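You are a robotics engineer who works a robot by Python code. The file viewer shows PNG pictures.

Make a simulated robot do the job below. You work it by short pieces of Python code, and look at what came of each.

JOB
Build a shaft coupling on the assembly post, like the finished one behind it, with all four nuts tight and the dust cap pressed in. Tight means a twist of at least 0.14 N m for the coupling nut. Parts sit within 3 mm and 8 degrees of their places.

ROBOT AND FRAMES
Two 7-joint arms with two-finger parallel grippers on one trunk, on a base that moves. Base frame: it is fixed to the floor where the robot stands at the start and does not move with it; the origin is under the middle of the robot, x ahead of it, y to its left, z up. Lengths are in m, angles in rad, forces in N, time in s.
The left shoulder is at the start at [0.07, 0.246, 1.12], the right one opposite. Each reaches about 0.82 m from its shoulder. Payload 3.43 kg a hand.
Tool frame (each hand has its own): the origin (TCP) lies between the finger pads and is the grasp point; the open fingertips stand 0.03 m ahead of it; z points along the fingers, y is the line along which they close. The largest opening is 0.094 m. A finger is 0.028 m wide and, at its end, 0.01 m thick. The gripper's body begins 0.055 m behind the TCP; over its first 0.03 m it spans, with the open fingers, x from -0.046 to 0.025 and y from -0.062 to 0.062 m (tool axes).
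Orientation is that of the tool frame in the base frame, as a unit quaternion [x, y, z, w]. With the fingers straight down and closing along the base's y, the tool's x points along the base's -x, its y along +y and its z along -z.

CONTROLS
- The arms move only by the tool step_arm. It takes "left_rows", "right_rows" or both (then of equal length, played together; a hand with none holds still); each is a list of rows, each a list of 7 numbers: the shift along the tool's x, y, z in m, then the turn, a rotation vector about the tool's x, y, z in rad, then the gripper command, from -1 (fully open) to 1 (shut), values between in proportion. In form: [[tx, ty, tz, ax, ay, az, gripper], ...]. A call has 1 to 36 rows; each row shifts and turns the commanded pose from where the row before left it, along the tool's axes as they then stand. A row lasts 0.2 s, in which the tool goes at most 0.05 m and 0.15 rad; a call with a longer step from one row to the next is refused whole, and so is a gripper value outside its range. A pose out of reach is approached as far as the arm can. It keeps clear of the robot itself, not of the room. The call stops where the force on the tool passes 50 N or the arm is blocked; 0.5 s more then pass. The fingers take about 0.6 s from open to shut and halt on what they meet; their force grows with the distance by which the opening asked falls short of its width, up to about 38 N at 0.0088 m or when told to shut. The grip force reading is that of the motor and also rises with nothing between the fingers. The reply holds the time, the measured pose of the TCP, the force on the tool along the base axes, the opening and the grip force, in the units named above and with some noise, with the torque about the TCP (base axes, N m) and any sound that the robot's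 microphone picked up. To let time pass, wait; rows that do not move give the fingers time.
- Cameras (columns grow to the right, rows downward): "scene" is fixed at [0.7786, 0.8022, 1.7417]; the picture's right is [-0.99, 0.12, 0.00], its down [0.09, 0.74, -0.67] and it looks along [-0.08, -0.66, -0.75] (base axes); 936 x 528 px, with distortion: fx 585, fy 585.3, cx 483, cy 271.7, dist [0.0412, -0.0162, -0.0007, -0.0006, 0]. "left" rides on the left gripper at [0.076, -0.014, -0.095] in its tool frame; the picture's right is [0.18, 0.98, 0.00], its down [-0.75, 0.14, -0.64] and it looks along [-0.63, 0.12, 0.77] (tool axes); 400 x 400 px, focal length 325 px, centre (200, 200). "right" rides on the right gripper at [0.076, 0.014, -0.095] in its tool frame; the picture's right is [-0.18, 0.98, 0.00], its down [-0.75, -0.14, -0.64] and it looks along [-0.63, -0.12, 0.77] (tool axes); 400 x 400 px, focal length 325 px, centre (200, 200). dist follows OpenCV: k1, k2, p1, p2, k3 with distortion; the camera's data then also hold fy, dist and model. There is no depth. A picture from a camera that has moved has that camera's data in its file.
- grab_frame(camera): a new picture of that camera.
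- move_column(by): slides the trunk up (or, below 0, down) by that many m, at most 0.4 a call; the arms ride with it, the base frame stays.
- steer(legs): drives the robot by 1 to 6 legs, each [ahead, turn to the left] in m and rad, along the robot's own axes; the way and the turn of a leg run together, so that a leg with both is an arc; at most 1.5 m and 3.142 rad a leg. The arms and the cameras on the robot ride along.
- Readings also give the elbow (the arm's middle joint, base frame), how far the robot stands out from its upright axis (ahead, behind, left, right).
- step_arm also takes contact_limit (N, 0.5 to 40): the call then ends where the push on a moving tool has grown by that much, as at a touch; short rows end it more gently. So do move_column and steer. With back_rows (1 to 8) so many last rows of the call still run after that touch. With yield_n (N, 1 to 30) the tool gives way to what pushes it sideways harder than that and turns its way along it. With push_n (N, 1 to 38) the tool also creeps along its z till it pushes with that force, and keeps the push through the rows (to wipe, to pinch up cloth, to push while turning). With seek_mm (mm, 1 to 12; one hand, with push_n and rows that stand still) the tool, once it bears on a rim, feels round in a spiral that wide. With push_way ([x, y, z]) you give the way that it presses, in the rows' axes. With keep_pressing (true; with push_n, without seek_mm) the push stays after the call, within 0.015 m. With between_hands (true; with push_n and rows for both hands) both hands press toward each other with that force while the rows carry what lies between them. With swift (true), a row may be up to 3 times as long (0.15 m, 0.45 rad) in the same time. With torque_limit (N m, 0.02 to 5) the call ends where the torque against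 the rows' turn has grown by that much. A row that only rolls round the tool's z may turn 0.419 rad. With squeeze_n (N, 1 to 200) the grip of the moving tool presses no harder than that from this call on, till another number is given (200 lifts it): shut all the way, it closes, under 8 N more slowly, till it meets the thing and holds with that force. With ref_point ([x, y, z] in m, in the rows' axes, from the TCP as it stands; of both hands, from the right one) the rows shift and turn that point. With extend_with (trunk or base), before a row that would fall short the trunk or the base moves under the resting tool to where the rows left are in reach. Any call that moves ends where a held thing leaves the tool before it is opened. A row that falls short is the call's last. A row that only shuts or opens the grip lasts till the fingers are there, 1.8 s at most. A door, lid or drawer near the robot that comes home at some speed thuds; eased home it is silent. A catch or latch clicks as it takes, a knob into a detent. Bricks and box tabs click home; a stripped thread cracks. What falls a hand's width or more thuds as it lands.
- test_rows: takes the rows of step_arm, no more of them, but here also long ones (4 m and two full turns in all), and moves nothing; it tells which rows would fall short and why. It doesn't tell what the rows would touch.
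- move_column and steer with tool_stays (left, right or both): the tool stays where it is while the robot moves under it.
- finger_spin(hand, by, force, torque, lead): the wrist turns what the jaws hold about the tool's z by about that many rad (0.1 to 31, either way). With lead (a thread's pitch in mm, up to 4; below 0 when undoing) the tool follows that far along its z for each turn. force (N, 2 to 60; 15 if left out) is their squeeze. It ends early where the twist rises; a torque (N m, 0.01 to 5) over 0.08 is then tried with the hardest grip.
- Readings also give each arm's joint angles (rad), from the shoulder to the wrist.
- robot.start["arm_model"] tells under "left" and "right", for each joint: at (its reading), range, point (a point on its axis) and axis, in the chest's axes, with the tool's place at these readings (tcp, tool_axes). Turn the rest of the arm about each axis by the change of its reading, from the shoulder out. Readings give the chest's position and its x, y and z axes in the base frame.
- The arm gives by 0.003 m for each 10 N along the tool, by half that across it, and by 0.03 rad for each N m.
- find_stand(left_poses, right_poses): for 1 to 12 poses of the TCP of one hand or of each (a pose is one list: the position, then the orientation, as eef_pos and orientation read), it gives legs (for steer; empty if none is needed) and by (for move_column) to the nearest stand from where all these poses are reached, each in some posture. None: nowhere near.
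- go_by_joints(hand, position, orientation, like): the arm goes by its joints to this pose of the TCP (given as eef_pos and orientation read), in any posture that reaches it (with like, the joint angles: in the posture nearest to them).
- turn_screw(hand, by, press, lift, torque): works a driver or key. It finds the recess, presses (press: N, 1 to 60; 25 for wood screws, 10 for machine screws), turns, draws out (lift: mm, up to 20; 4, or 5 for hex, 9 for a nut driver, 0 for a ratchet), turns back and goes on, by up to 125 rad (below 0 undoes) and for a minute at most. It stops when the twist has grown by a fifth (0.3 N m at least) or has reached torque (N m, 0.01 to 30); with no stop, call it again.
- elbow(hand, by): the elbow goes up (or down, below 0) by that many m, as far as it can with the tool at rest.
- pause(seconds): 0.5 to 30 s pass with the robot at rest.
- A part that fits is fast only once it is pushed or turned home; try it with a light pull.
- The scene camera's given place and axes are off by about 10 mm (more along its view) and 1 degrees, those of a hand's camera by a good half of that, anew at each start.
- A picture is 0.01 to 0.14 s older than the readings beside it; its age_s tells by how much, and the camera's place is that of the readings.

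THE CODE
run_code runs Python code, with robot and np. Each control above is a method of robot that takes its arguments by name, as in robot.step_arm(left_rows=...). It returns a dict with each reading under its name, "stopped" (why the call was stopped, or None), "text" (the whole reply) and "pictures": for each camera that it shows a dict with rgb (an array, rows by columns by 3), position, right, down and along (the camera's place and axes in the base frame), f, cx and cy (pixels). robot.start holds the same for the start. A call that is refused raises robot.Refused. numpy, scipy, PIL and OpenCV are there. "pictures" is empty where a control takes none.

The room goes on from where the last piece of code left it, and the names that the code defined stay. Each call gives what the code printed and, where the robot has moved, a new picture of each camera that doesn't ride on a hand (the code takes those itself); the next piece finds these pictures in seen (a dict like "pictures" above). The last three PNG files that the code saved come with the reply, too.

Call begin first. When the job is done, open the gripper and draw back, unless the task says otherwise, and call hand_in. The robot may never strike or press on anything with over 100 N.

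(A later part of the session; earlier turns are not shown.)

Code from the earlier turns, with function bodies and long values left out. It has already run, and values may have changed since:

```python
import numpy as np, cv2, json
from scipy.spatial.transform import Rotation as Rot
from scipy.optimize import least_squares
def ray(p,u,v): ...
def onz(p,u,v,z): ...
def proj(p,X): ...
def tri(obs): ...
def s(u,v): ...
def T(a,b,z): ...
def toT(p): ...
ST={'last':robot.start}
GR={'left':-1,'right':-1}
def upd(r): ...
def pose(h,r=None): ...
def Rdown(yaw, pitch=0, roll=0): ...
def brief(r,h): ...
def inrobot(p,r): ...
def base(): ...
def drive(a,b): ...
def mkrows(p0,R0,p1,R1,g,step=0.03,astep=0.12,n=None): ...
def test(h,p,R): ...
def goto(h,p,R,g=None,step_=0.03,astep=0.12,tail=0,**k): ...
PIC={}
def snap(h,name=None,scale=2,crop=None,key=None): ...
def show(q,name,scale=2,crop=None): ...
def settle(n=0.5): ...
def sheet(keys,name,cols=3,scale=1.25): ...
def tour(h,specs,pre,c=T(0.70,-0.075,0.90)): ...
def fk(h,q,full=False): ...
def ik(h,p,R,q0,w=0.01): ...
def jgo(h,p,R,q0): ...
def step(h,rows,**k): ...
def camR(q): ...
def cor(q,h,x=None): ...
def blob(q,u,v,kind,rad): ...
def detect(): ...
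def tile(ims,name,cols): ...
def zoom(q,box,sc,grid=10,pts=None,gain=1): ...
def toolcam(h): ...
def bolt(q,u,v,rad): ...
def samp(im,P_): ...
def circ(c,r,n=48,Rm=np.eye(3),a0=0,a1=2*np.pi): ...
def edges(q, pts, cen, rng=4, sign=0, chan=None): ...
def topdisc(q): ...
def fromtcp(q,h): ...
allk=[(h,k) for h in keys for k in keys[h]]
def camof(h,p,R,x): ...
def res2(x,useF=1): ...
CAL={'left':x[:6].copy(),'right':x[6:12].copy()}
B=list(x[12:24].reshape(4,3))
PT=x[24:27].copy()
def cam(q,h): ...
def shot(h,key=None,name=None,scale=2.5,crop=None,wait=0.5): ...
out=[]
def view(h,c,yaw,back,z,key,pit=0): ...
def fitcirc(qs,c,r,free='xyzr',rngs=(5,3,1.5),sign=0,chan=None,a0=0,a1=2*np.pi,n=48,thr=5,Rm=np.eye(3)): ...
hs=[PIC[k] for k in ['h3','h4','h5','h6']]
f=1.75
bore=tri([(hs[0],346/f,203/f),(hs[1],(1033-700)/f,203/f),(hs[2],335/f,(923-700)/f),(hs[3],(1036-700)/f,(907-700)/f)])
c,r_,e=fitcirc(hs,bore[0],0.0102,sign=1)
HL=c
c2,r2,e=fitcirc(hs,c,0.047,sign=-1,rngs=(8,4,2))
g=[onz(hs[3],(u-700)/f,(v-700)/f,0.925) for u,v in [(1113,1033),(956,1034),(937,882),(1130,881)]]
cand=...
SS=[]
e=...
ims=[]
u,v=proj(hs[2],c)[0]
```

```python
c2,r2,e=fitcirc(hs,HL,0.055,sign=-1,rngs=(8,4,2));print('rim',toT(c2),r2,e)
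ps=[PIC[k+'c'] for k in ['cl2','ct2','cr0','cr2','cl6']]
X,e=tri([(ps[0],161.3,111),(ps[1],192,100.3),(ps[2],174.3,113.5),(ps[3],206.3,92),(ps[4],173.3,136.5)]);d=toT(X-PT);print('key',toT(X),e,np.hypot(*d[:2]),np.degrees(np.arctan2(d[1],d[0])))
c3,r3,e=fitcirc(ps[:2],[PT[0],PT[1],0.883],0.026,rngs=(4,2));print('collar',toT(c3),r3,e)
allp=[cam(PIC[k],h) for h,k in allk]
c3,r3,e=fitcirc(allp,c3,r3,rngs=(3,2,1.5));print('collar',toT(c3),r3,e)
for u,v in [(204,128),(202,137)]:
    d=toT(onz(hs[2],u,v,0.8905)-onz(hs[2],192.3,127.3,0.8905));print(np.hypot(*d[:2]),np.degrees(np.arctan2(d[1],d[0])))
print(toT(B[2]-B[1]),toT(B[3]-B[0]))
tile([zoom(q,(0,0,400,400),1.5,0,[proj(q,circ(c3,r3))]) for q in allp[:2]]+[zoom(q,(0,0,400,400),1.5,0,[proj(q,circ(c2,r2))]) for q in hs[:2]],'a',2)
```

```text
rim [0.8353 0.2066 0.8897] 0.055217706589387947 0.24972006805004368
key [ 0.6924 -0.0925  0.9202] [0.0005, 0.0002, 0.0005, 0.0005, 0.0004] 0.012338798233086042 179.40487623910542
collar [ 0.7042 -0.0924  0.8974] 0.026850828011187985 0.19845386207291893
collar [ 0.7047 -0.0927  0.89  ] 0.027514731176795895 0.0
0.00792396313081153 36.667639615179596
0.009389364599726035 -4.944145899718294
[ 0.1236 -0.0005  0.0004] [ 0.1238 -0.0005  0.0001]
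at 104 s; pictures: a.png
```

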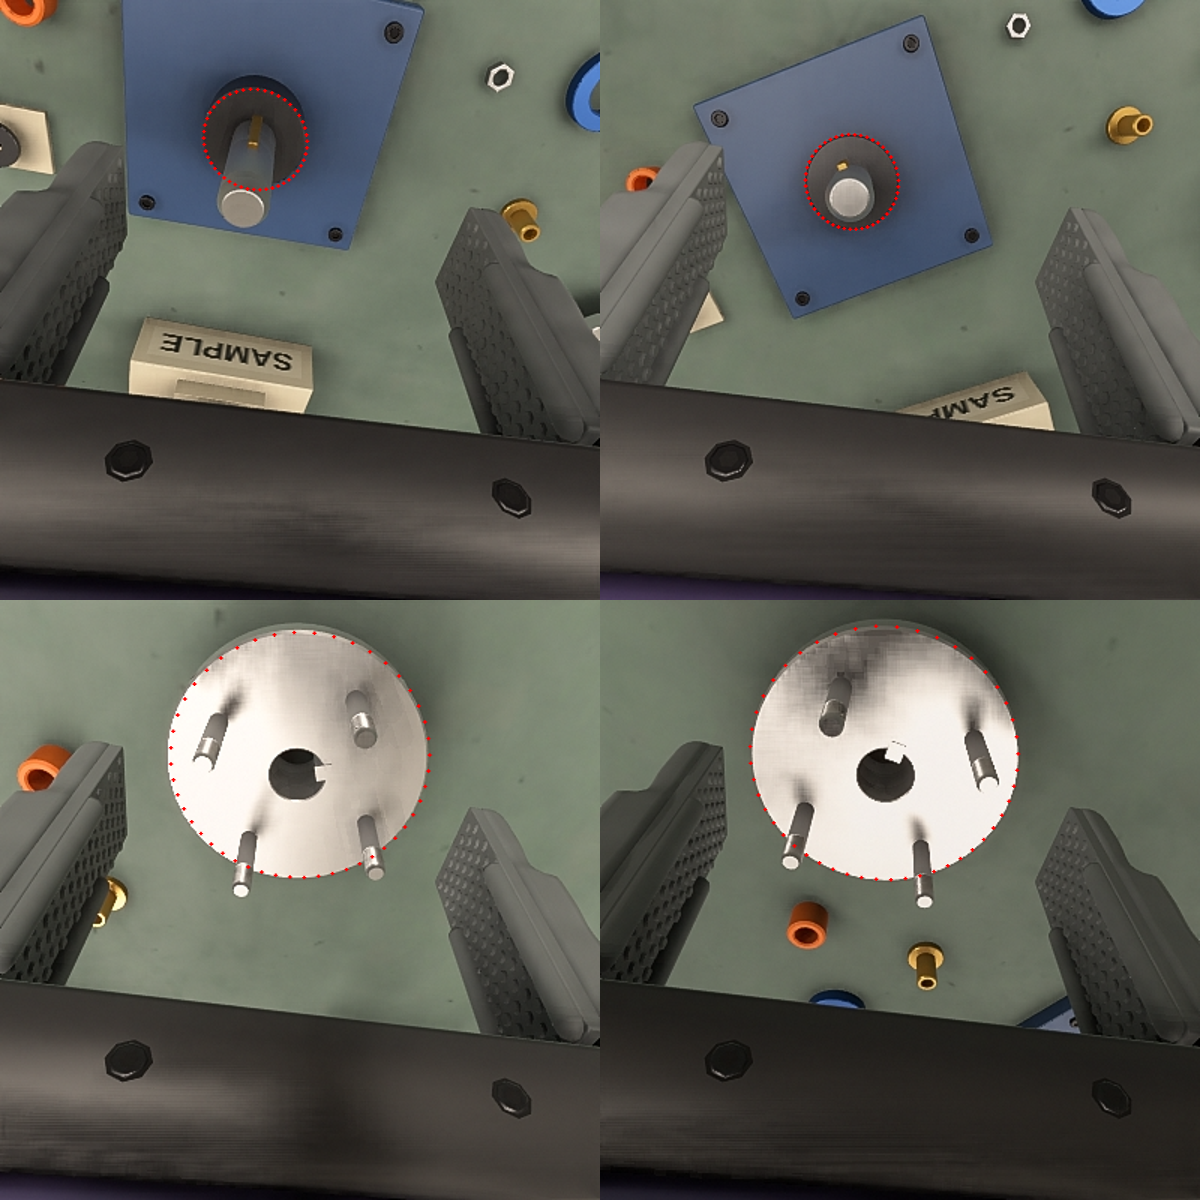

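```python
HL=T(0.835,0.2064,0.890)
for y0,y1 in [(-205.3,-45.3),(-115.3,44.7),(-25.3,-225.3)]:
    qa=np.array(ST['last']['left_joint angles'])
    for p,y in [(HL+[0,0,0.035],y0),(np.r_[PT[:2],1.04],y1),(np.r_[PT[:2],0.96],y1)]:
        q0=np.array([2.2,0.8,0.8,1.5,-0.6,-1.5,0.8+np.radians(y)*0.8]);q,e=ik('left',p,Rdown(y),q0);print(y,q.round(2),round(e,3))
def turnto(h,p,y0,y1,**k):
    # go to p while turning from yaw y0 to y1, the long way if need be
    n=int(np.ceil(abs(y1-y0)/100)) or 1;p0=pose(h)[0]
    for i in range(1,n+1):
        r=goto(h,p0+(p-p0)*i/n,Rdown(y0+(y1-y0)*i/n),**k)
        if r['stopped']: break
    return r
r=turnto('left',HL+[0,0,0.10],10,-205.3);brief(r,'left');print(r['left_joint angles'])
q=shot('left','h7','a')
```

```text
-205.3 [ 1.93  0.86  0.85  1.25 -0.77 -1.48 -2.91] 0.0
-45.3 [ 2.37  0.48  0.87  1.86 -0.53 -1.41  0.63] 0.0
-45.3 [ 2.22  0.45  0.83  1.89 -0.74 -1.23  0.64] 0.0
-115.3 [ 1.96  0.85  0.8   1.25 -0.74 -1.45 -1.36] 0.0
44.7 [ 2.43  0.43  0.8   1.86 -0.48 -1.35  2.13] 0.0
44.7 [ 2.28  0.4   0.76  1.89 -0.69 -1.16  2.15] 0.0
-25.3 [ 1.98  0.83  0.75  1.24 -0.71 -1.43  0.19] 0.0
-225.3 [ 2.26  0.55  1.    1.86 -0.6  -1.52 -2.41] 0.0
-225.3 [ 2.11  0.53  0.95  1.89 -0.82 -1.35 -2.41] 0.0
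left t 111.6 T [0.8353 0.2073 0.9897] z [-0.0057  0.0044 -1.    ] yaw 154.6 F [0.6, -0.4, -0.1] M [0.01, -0.02, -0.01] gap 0.0938 gf 0.0 stop None
[1.752, 0.956, 1.339, 1.248, -0.862, -1.854, -2.71]
at 112 s; pictures: scene, a.png
```

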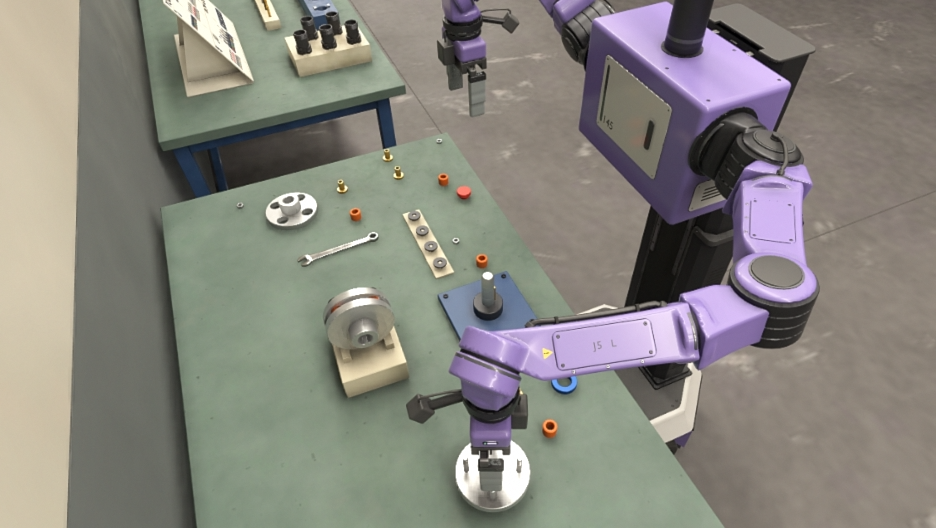

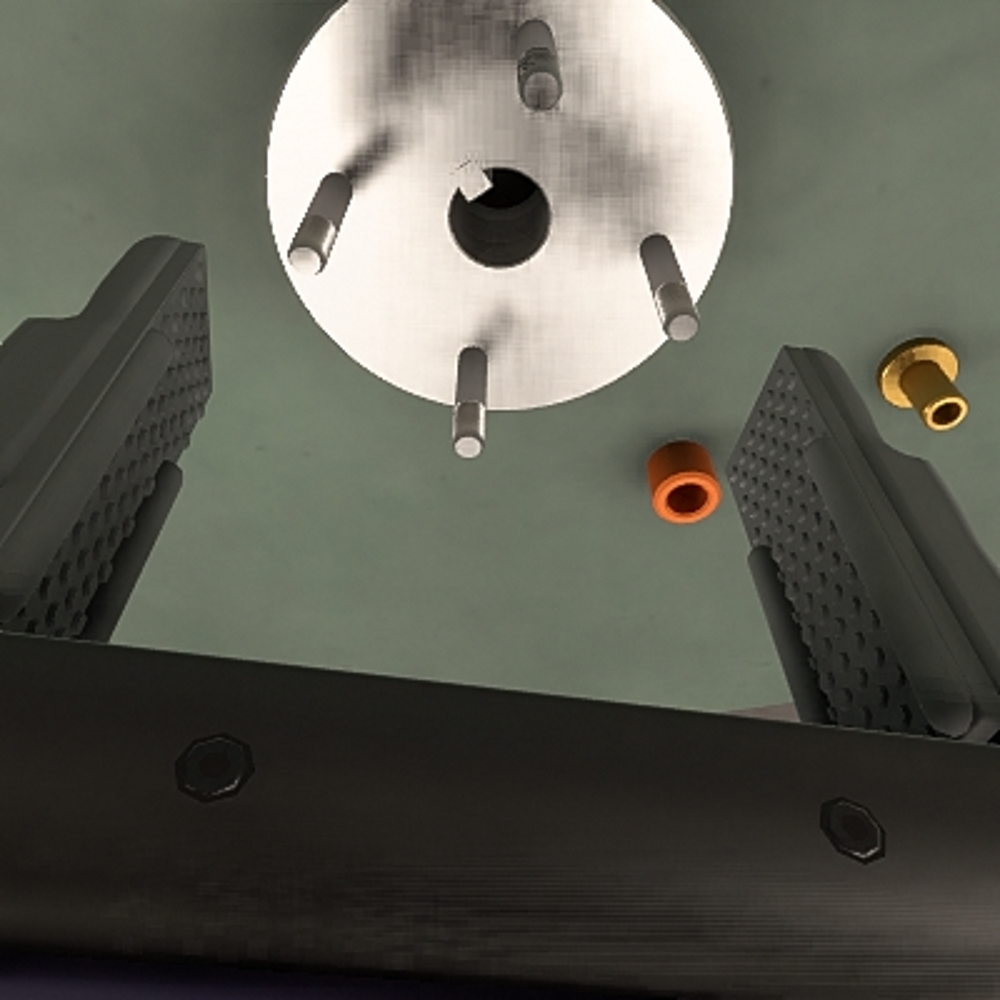

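```python
def fine(h,p,R,g=None,tol=0.0006,atol=0.004,n=2,**k):
    r=goto(h,p,R,g,**k)
    for i in range(n):
        if r['stopped']: break
        r=settle();p0,R0=pose(h)
        if np.linalg.norm(p0-p)<tol and Rot.from_matrix(R0.T@R).magnitude()<atol: break
        r=goto(h,p,R,g,**k)
    return r
def intool(q,X): p,R=q['tcp'];return R.T@(X-p)
r=fine('left',HL+[0,0,0.078],Rdown(-205.3));brief(r,'left')
q=shot('left','h8')
c,r_,e=fitcirc([q],HL,0.0119,'xyr',sign=1);print(toT(c),r_,e,intool(q,c))
c2,r_,e=fitcirc([q],HL,0.0552,'xyr',sign=-1);print(toT(c2),r_,e,intool(q,c2))
tile([zoom(q,(0,0,400,300),3,0,[proj(q,circ(c,0.0119,20)),proj(q,circ(c2,0.0552)),proj(q,SS)])],'a',1)
```

```text
left t 114.8 T [0.835  0.2049 0.9681] z [-0.002   0.0001 -1.    ] yaw 154.6 F [0.5, -0.3, -0.3] M [0.04, 0.01, -0.01] gap 0.0938 gf 0.1 stop None
[0.8344 0.2059 0.89  ] 0.012251506498972806 0.05188566675885315 [-0.0006 -0.0004  0.0781]
[0.8345 0.2059 0.89  ] 0.0548432967883751 0.03432825654566537 [-0.0005 -0.0004  0.0781]
at 115 s; pictures: scene, a.png
```

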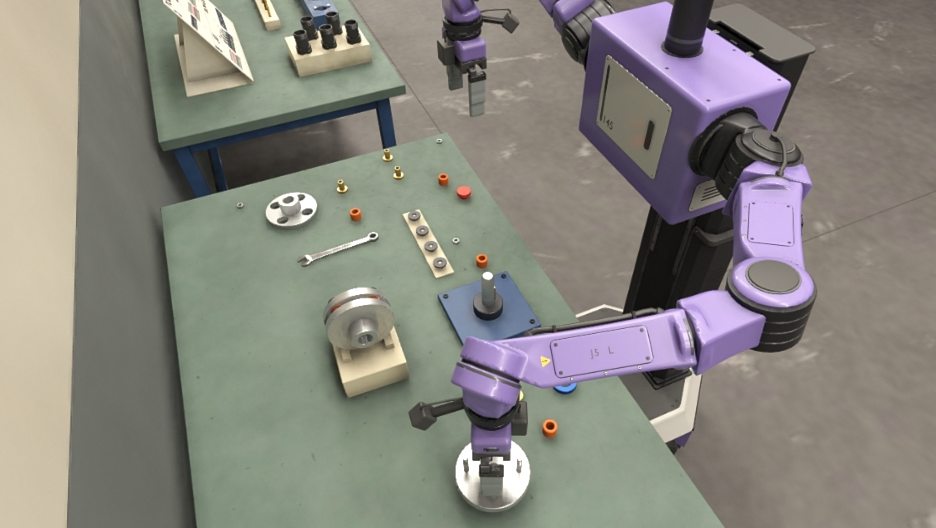

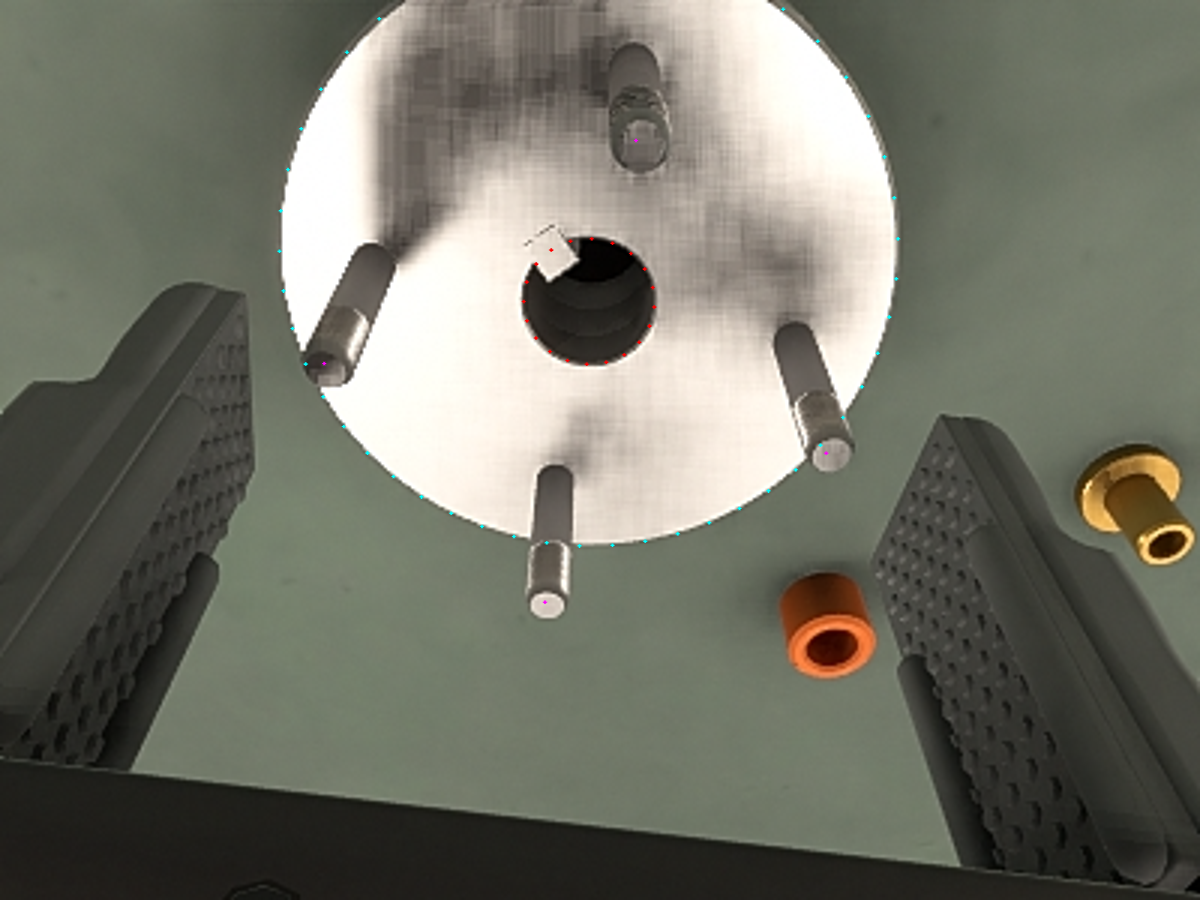

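```python
def rel(h,d,g=None,n=None,rot=(0,0,0),tail=0,st=0.02,**k):
    g=GR[h] if g is None else g
    d=np.array(d,float);rot=np.array(rot,float)
    n=n or int(max(1,np.ceil(np.linalg.norm(d)/st),np.ceil(np.linalg.norm(rot)/0.12)))
    return step(h,[[float(v) for v in np.r_[d/n,rot/n,g]]]*n+[[0,0,0,0,0,0,g]]*tail,**k)
def gcmd(w): return float(np.clip(1-2*w/0.094,-1,1))
def grip(h,g,**k): return step(h,[[0,0,0,0,0,0,g]]*3,**k)
r=rel('left',[-0.0005,-0.0004,0.043],st=0.005,contact_limit=4);brief(r,'left')
if not r['stopped']:
    r=grip('left',1,squeeze_n=15);brief(r,'left')
    r=grip('left',1,squeeze_n=200);brief(r,'left')
    q=shot('left','h9')
    r=rel('left',[0,0,-0.03],st=0.005,tail=3);brief(r,'left');print(r['text'])
    q2=shot('left','h10')
    sheet(['h9','h10'],'a',2,2)
```

```text
left t 117.6 T [0.8328 0.2063 0.9257] z [-0.004   0.0003 -1.    ] yaw 154.6 F [-0.1, 1.4, -0.2] M [0.04, -0.02, -0.01] gap 0.0938 gf 0.1 stop None
left t 119.1 T [0.8328 0.2063 0.9256] z [-0.004   0.0003 -1.    ] yaw 154.8 F [-0.2, 0.9, -0.8] M [0.01, -0.01, -0.02] gap 0.0854 gf 15.4 stop None
left t 120.2 T [0.8329 0.2057 0.9256] z [-0.0058  0.0024 -1.    ] yaw 154.8 F [-0.1, 0.0, 0.4] M [-0.01, -0.01, 0.01] gap 0.0854 gf 37.6 stop None
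left t 123.5 T [0.8322 0.2053 0.9549] z [ 0.002  -0.0001 -1.    ] yaw 154.8 F [-0.1, 0.1, -4.2] M [-0.01, -0.02, 0.02] gap 0.0854 gf 37.3 stop None
time_s: 123.5
left_eef_pos: [0.7351, 0.4409, 0.9549]
left_orientation: [0.998, -0.071, 0.001, 0.0]
left_force: [-0.1, 0.1, -4.2]
left_mean force: [0.02, -0.07, -4.81]
left_wrist_torque: [-0.01, -0.02, 0.02]
left_finger_gap: 0.0854
left_grip_force: 37.3
left_joint angles: [1.702, 0.97, 1.323, 1.272, -0.916, -1.758, -2.74]
left_elbow: [0.4015, 0.4101, 1.1792]
right_eef_pos: [0.6987, -0.2058, 1.1405]
right_orientation: [-0.148, 0.989, 0.002, 0.0]
right_force: [0.6, -0.2, 1.1]
right_mean force: [0.09, -0.07, -0.25]
right_wrist_torque: [0.01, 0.01, 0.01]
right_finger_gap: 0.0942
right_grip_force: 0.0
right_joint angles: [2.688, 0.995, 0.925, 2.189, -0.323, -1.895, 1.597]
right_elbow: [0.5776, -0.5219, 1.3144]
left joints allow a turn about the tool's z of: [0.349, -6.283]
trunk travel left (down, up): [-0.744, 0.096]
robot x, y, heading: [0.2874, -0.1149, 0.288]
stands out: [0.686, 0.272, 0.538, 0.551]
chest position: [0.29, -0.1095, 1.1626]
chest axes: [[0.9591, 0.2832, -0.0008], [-0.2832, 0.9591, -0.0005], [0.0006, 0.0007, 1.0]]
at 124 s; pictures: scene, a.png
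```

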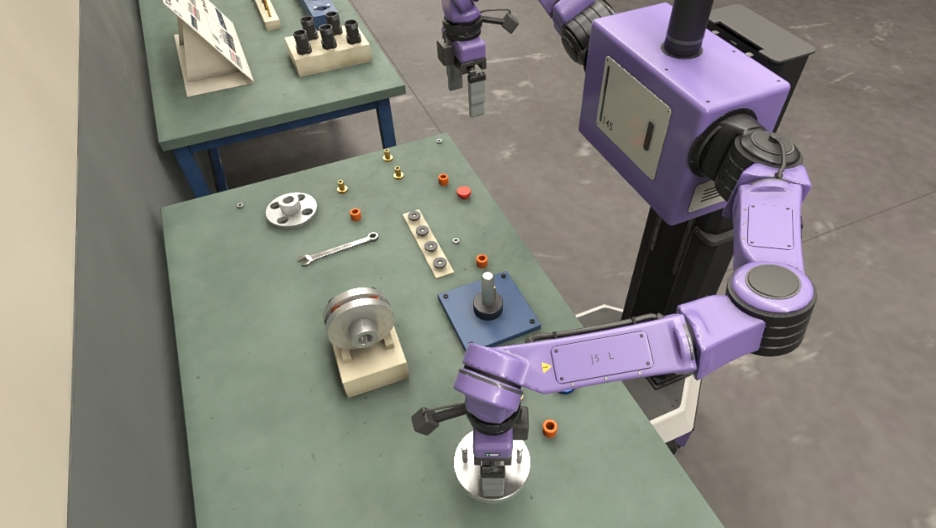

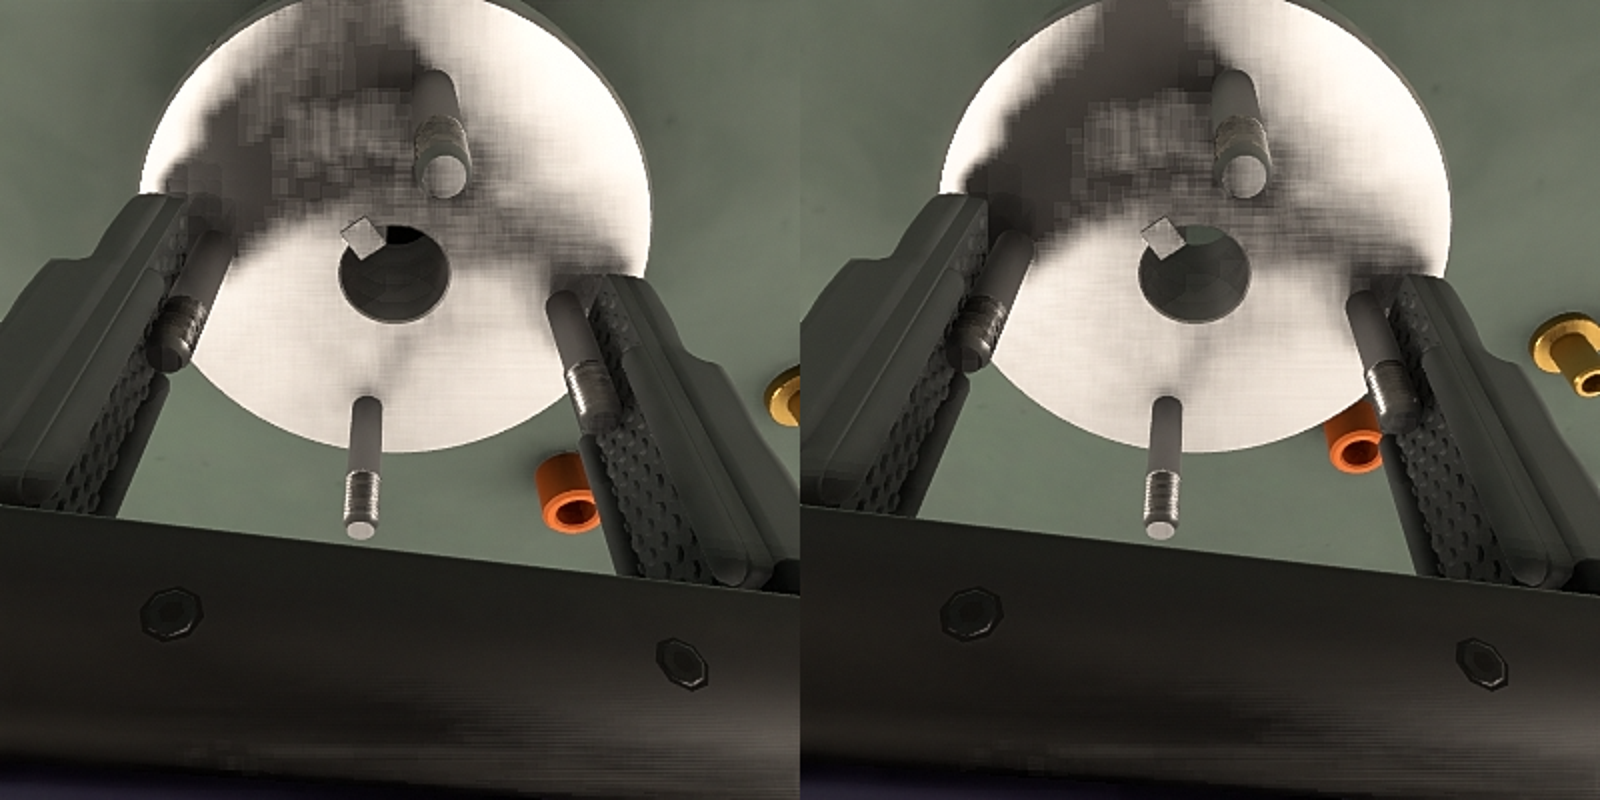

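```python
def tcam(q):
    o=camof(q['h'],np.zeros(3),np.eye(3),CAL[q['h']]);o['rgb']=q['rgb'];return o
def hubinhand(q):
    t=tcam(q)
    c,r_,e=fitcirc([t],[0,0,0.0355],0.055,'xyz',sign=-1,rngs=(4,2,1.5),n=90,thr=12);print('rim',c,e)
    cb,r_,e=fitcirc([t],c,0.012,'xyr',sign=1,rngs=(4,2,1.5));print('bore',cb,r_,e)
    return c,cb
t=tcam(PIC['h10']);c,cb=hubinhand(PIC['h10'])
for u,v in [(445/2,176/2),(360/2,530/2)]: print(onz(t,u,v,c[2]-0.039))
print(onz(t,363/2,237/2,c[2]))
r=goto('left',HL+[0,0,0.19],Rdown(-205.3))
r=turnto('left',T(0.72,0.05,1.08),-205.3,-45.5,astep=0.1)
r=fine('left',np.r_[PT[:2],1.06],Rdown(-45.5));brief(r,'left')
q=shot('left','h11');hubinhand(q)
tile([zoom(q,(0,0,400,300),3,0,[proj(q,circ(PT,0.009,20)),proj(q,B)])],'a',1)
```

```text
rim [0.001  0.0002 0.0354] 0.04127761896341302
bore [0.0008 0.0001 0.0354] 0.01243145080562983 0.012261071829328257
[ 0.0393  0.0002 -0.0036]
[-0.0393  0.0001 -0.0036]
[ 0.009  -0.0082  0.0354]
left t 135.9 T [ 0.7057 -0.0921  1.0594] z [-0.0053  0.0034 -1.    ] yaw -45.8 F [0.0, 0.1, -4.5] M [-0.02, 0.0, 0.02] gap 0.0854 gf 37.3 stop None
rim [0.0009 0.0001 0.0355] 0.0
bore [ 0.0013 -0.      0.0355] 0.011983371018156535 0.16857507850958897
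at 136 s; pictures: scene, a.png
```

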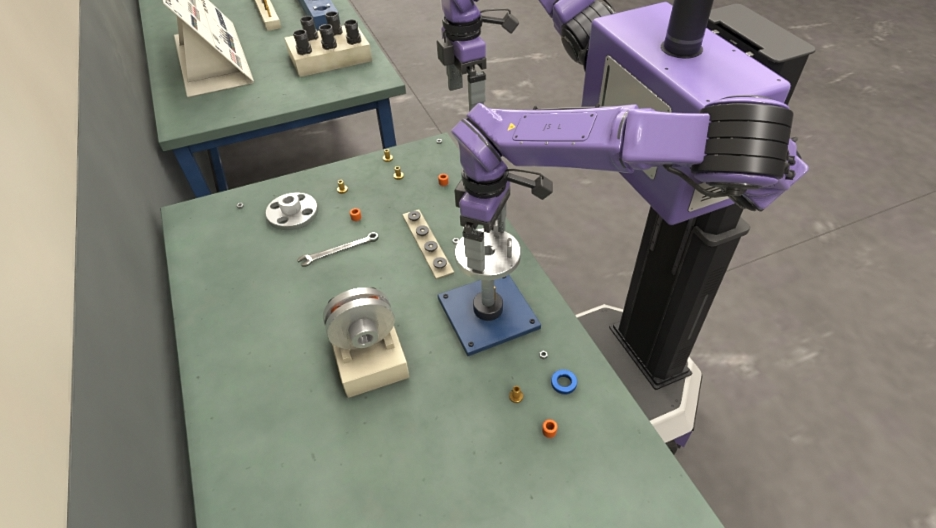

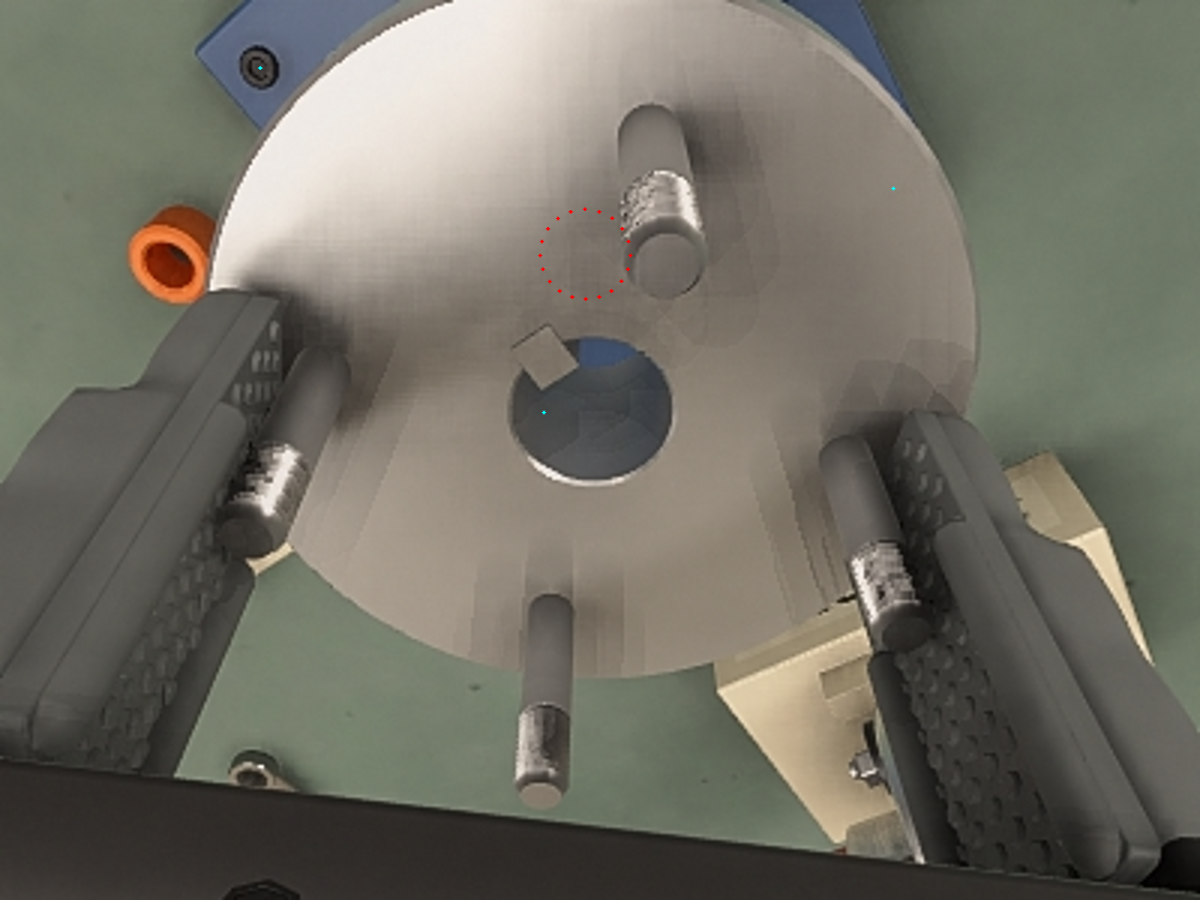

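```python
R=Rdown(-45.4);tp=np.r_[PT[:2],0]-R[:,0]*0.001
r=fine('left',tp+[0,0,1.036],R);brief(r,'left')
r=goto('left',tp+[0,0,1.005],R,step_=0.002,contact_limit=5);brief(r,'left')
if not r['stopped']:
    r=goto('left',tp+[0,0,0.955],R,step_=0.002,contact_limit=6);brief(r,'left')
q=shot('left','h12','a');print(ST['last']['text'])
```

```text
left t 139.6 T [ 0.705  -0.0931  1.0367] z [-0.0097 -0.0058 -0.9999] yaw -45.4 F [0.7, -0.9, -4.3] M [-0.03, -0.01, 0.06] gap 0.0854 gf 37.7 stop None
left t 143.4 T [ 0.705  -0.0936  1.003 ] z [ 0.  0. -1.] yaw -45.5 F [0.1, -1.4, -4.1] M [-0.13, -0.02, 0.0] gap 0.0854 gf 37.1 stop None
STOP stopped in row 25 (left hand): the force on the tool changed by as much as was asked; the commanded pose now lies on the row's line, as far along as the tool got
left t 149.2 T [ 0.705  -0.0941  0.9606] z [ 0.0019 -0.0005 -1.    ] yaw -45.5 F [0.2, -0.7, -2.5] M [-0.07, -0.01, -0.04] gap 0.0854 gf 37.4 stop stopped in row 25 (left hand): the force on the tool changed by as much as was asked; the commanded pose now lies on the row's line, as far along as the tool got
time_s: 149.7
left_eef_pos: [0.7015, 0.1174, 0.9606]
left_orientation: [0.245, 0.969, 0.0, 0.001]
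left_force: [-0.7, -0.4, -2.4]
left_mean force: [-0.53, -0.76, -2.24]
left_wrist_torque: [-0.05, -0.03, -0.06]
left_finger_gap: 0.0854
left_grip_force: 37.5
left_joint angles: [2.213, 0.445, 0.819, 1.887, -0.75, -1.215, 0.637]
left_elbow: [0.4777, 0.3109, 1.3091]
right_eef_pos: [0.6985, -0.2055, 1.1399]
right_orientation: [-0.148, 0.989, 0.002, 0.0]
right_force: [-0.4, -0.8, 0.5]
right_mean force: [0.37, -0.03, -0.02]
right_wrist_torque: [0.01, 0.02, 0.04]
right_finger_gap: 0.0942
right_grip_force: 0.1
right_joint angles: [2.686, 0.995, 0.925, 2.19, -0.326, -1.892, 1.597]
right_elbow: [0.5835, -0.5234, 1.313]
trunk travel left (down, up): [-0.744, 0.096]
robot x, y, heading: [0.2874, -0.1149, 0.288]
stands out: [0.516, 0.272, 0.425, 0.551]
chest position: [0.2885, -0.1105, 1.1636]
chest axes: [[0.9591, 0.2832, -0.0002], [-0.2832, 0.9591, 0.0], [0.0002, 0.0, 1.0]]
at 150 s; pictures: scene, a.png
```

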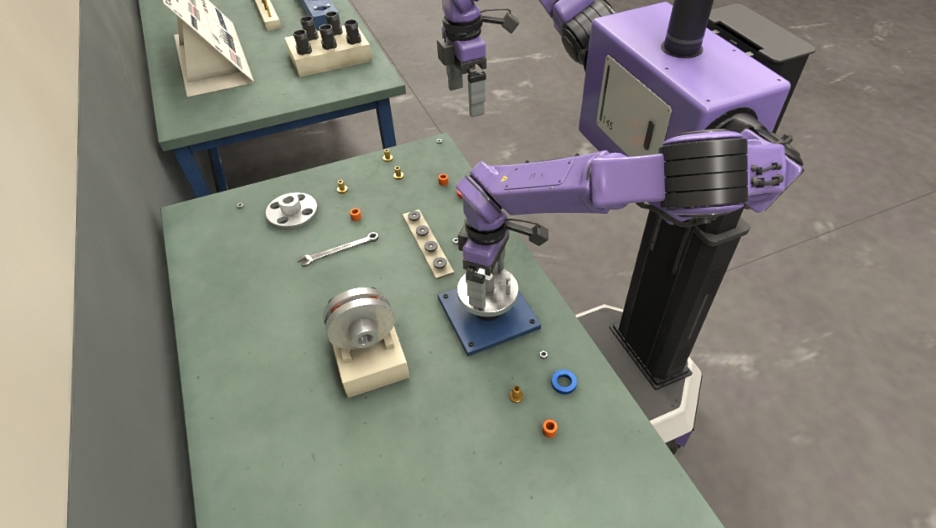

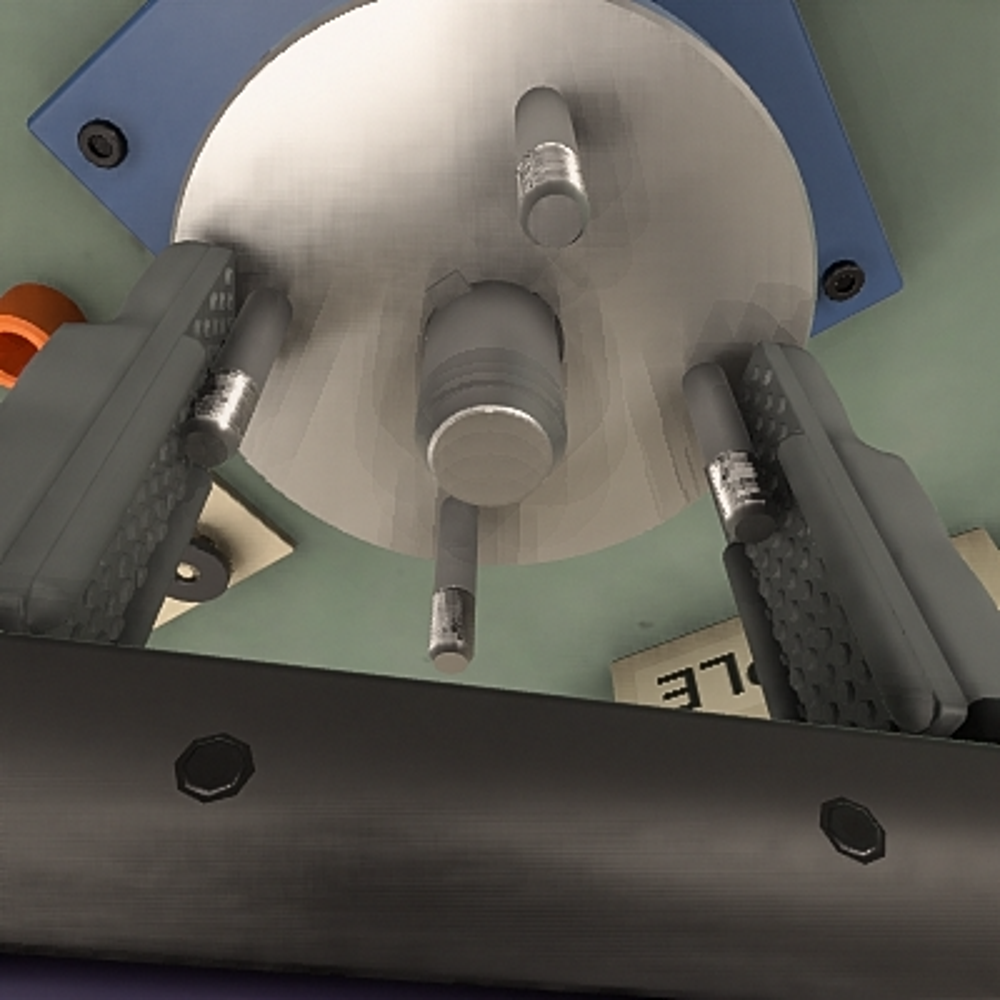

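```python
r=rel('left',[0,0,0],n=6,push_n=10);brief(r,'left');print(r['text'][:600])
r=grip('left',-1);brief(r,'left')
r=rel('left',[0,0,-0.06],st=0.01);brief(r,'left')
q=shot('left','a1')
view('left',PT,0,0.02,1.02,'a2');view('left',PT,-90,0.02,1.02,'a3');view('left',PT,-170,0.02,1.02,'a4')
sheet(['a1','a2','a3','a4'],'a',2,1.75)
```

```text
left t 151.0 T [ 0.7048 -0.0939  0.9606] z [ 0.0034 -0.0029 -1.    ] yaw -45.5 F [-0.5, 1.6, 4.5] M [-0.12, 0.01, -0.04] gap 0.0854 gf 37.6 stop None
time_s: 151.0
left_eef_pos: [0.7013, 0.1175, 0.9606]
left_orientation: [0.245, 0.97, -0.001, 0.002]
left_force: [-0.5, 1.6, 4.5]
left_mean force: [-0.06, 0.78, 3.45]
left_wrist_torque: [-0.12, 0.01, -0.04]
left_finger_gap: 0.0854
left_grip_force: 37.6
left_joint angles: [2.211, 0.445, 0.817, 1.887, -0.752, -1.211, 0.635]
left_elbow: [0.4777, 0.3109, 1.3091]
right_eef_pos: [0.6976, -0.2067, 1.1406]
right_orientation: [-0.148, 0.989, 0.002, 0.0]
right_force: [-0.2, 0.1, -0.4]
right_mean force: [0.2, -0.08, 0.02]
right_wrist_torque: [0.04, 0.01, 0.01]
right_finger_gap: 0.0942
right_grip_force: 0.
left t 152.6 T [ 0.7048 -0.0938  0.9606] z [-0.0005 -0.0019 -1.    ] yaw -45.3 F [0.4, 0.2, 0.3] M [0.01, 0.0, 0.03] gap 0.0936 gf 0.1 stop None
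left t 154.4 T [ 0.7054 -0.0922  1.0162] z [-0.0005 -0.0019 -1.    ] yaw -45.3 F [0.9, 0.4, -0.1] M [0.0, 0.0, -0.01] gap 0.0936 gf 0.1 stop None
at 164 s; pictures: scene, a.png
```

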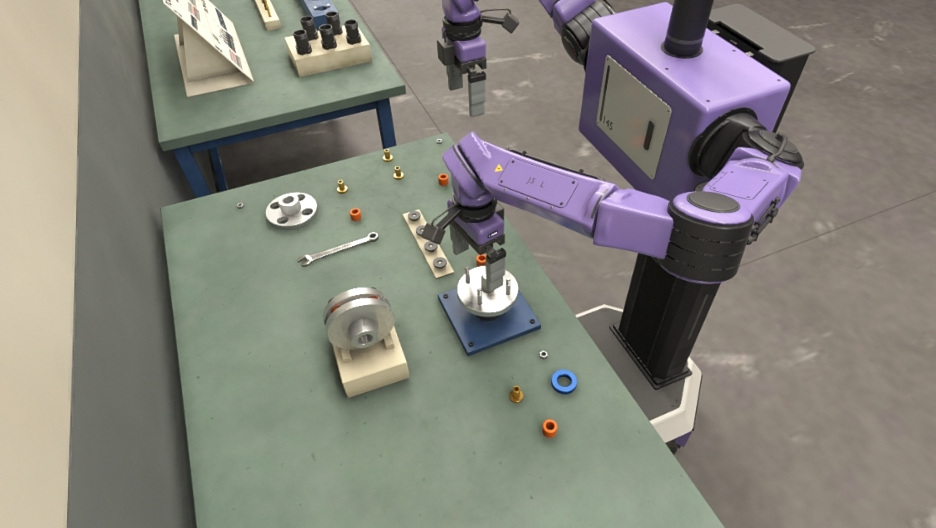

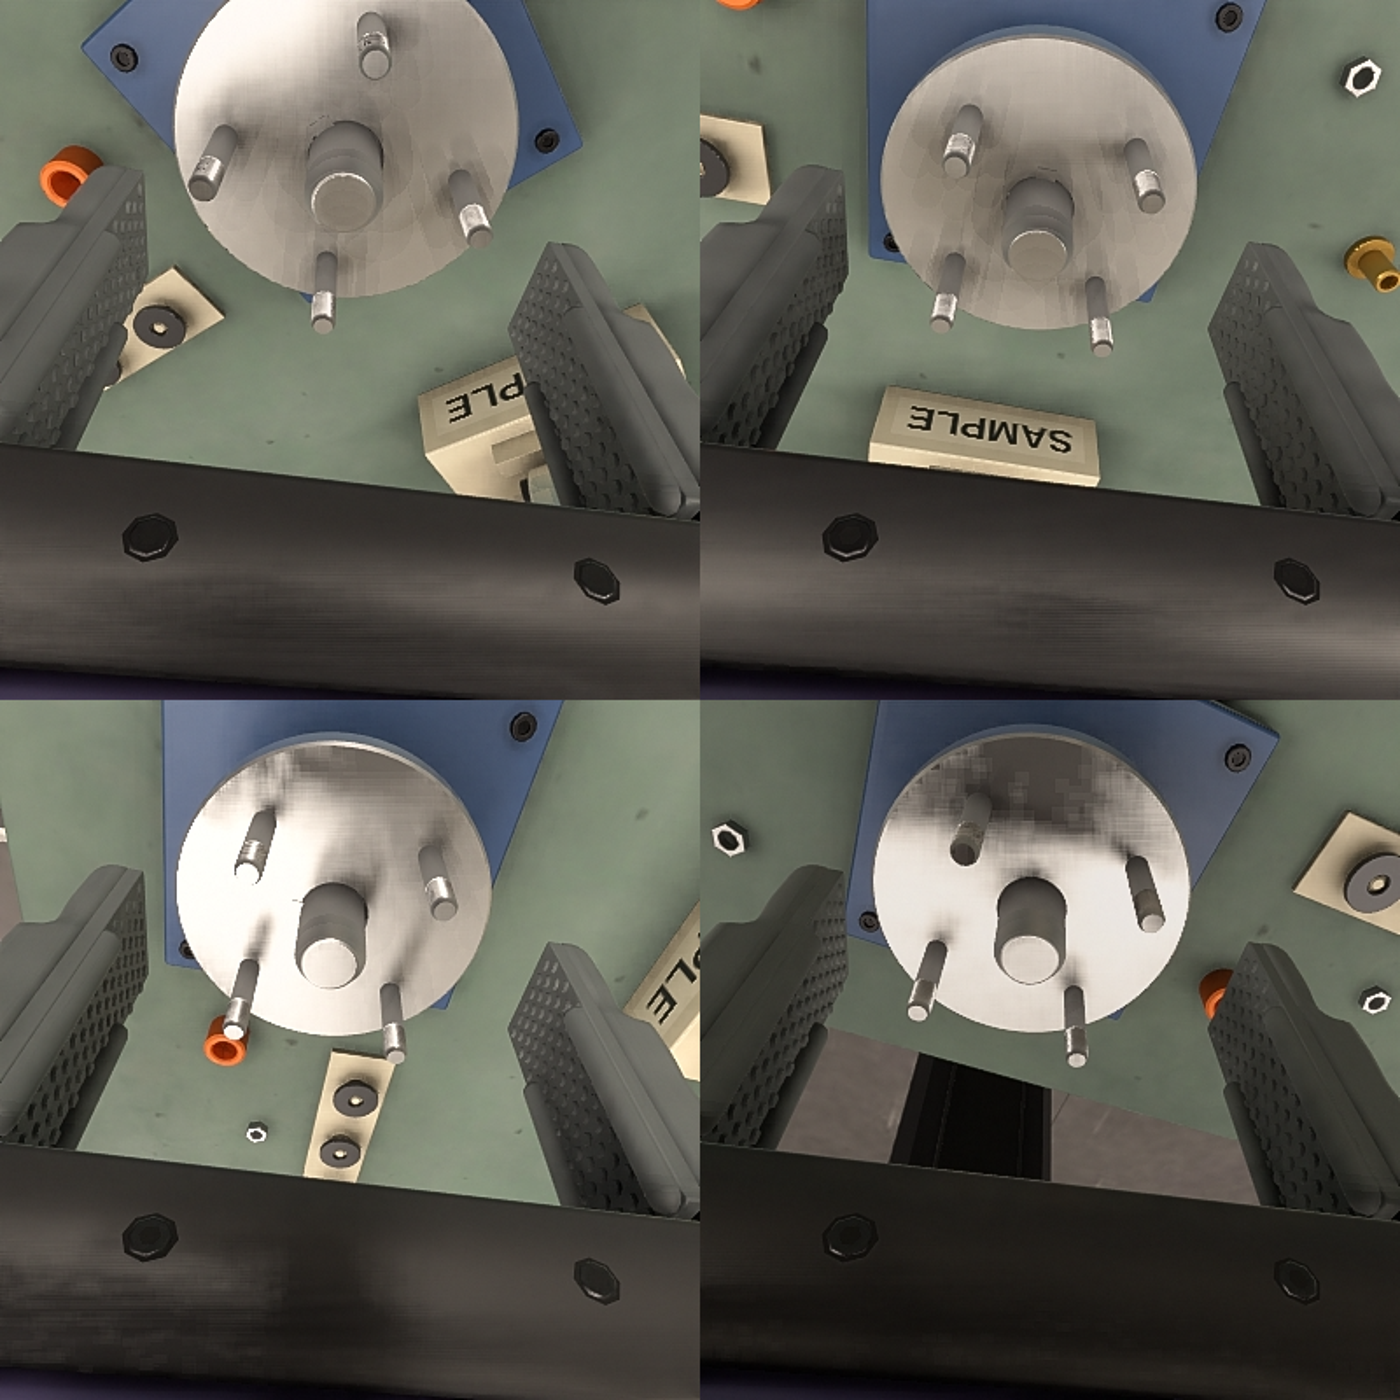

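```python
As=[PIC[k] for k in ['a1','a2','a3','a4']]
cand=[[(374,64),(480,238),(322,325),(203,188)],[(255,166),(451,201),(402,349),(241,325)],[(247,171),(444,209),(395,356),(233,331)],[(264,151),(451,222),(377,360),(217,312)]]
SS=[]
for ang in (45,135,225,315):
    gg=np.r_[PT[:2],0.964]+T(0.039*np.cos(np.radians(ang)),0.039*np.sin(np.radians(ang)),0);o=[]
    for q,cs in zip(As,cand):
        cs=np.array(cs)/1.75;i=np.linalg.norm(cs-proj(q,gg),axis=1).argmin();o.append((q,*cs[i]))
    X,e=tri(o);SS.append(X);d=toT(X-PT);print(toT(X),e,np.hypot(d[0],d[1]),np.degrees(np.arctan2(d[1],d[0])))
print(toT(np.mean(SS,0)))
c2,r2,e=fitcirc(As,np.r_[PT[:2],0.925],0.055,sign=-1,rngs=(4,2));print('rim',toT(c2),r2,e)
c=T(0.68,0.09,0)
goto('left',T(0.70,0.0,1.03),Rdown(-130))
view('left',c,-90,0.0,0.99,'l1');view('left',c,0,0.02,0.985,'l2');view('left',T(0.66,0.09,0),-30,-0.02,0.97,'l3',-15);view('left',T(0.72,0.125,0),20,0.02,0.95,'l4')
sheet(['l1','l2','l3','l4'],'a',2,1.75)
```

```text
[ 0.7327 -0.065   0.9643] [0.0002, 0.0002, 0.0007, 0.0004] 0.03934936756226909 44.6685097675063
[ 0.6773 -0.0648  0.9642] [0.0005, 0.0002, 0.0003, 0.0002] 0.0391370868479753 134.63369996789987
[ 0.677  -0.1198  0.9646] [0.0007, 0.0001, 0.0006, 0.0002] 0.03879672948157024 -135.60406079824355
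[ 0.7321 -0.12    0.9648] [0.0002, 0.0001, 0.0007, 0.0007] 0.03869362020069433 -44.99047959358657
[ 0.7048 -0.0924  0.9645]
rim [ 0.7053 -0.0923  0.9249] 0.05541220153009178 0.2686016542985332
at 177 s; pictures: scene, a.png
```

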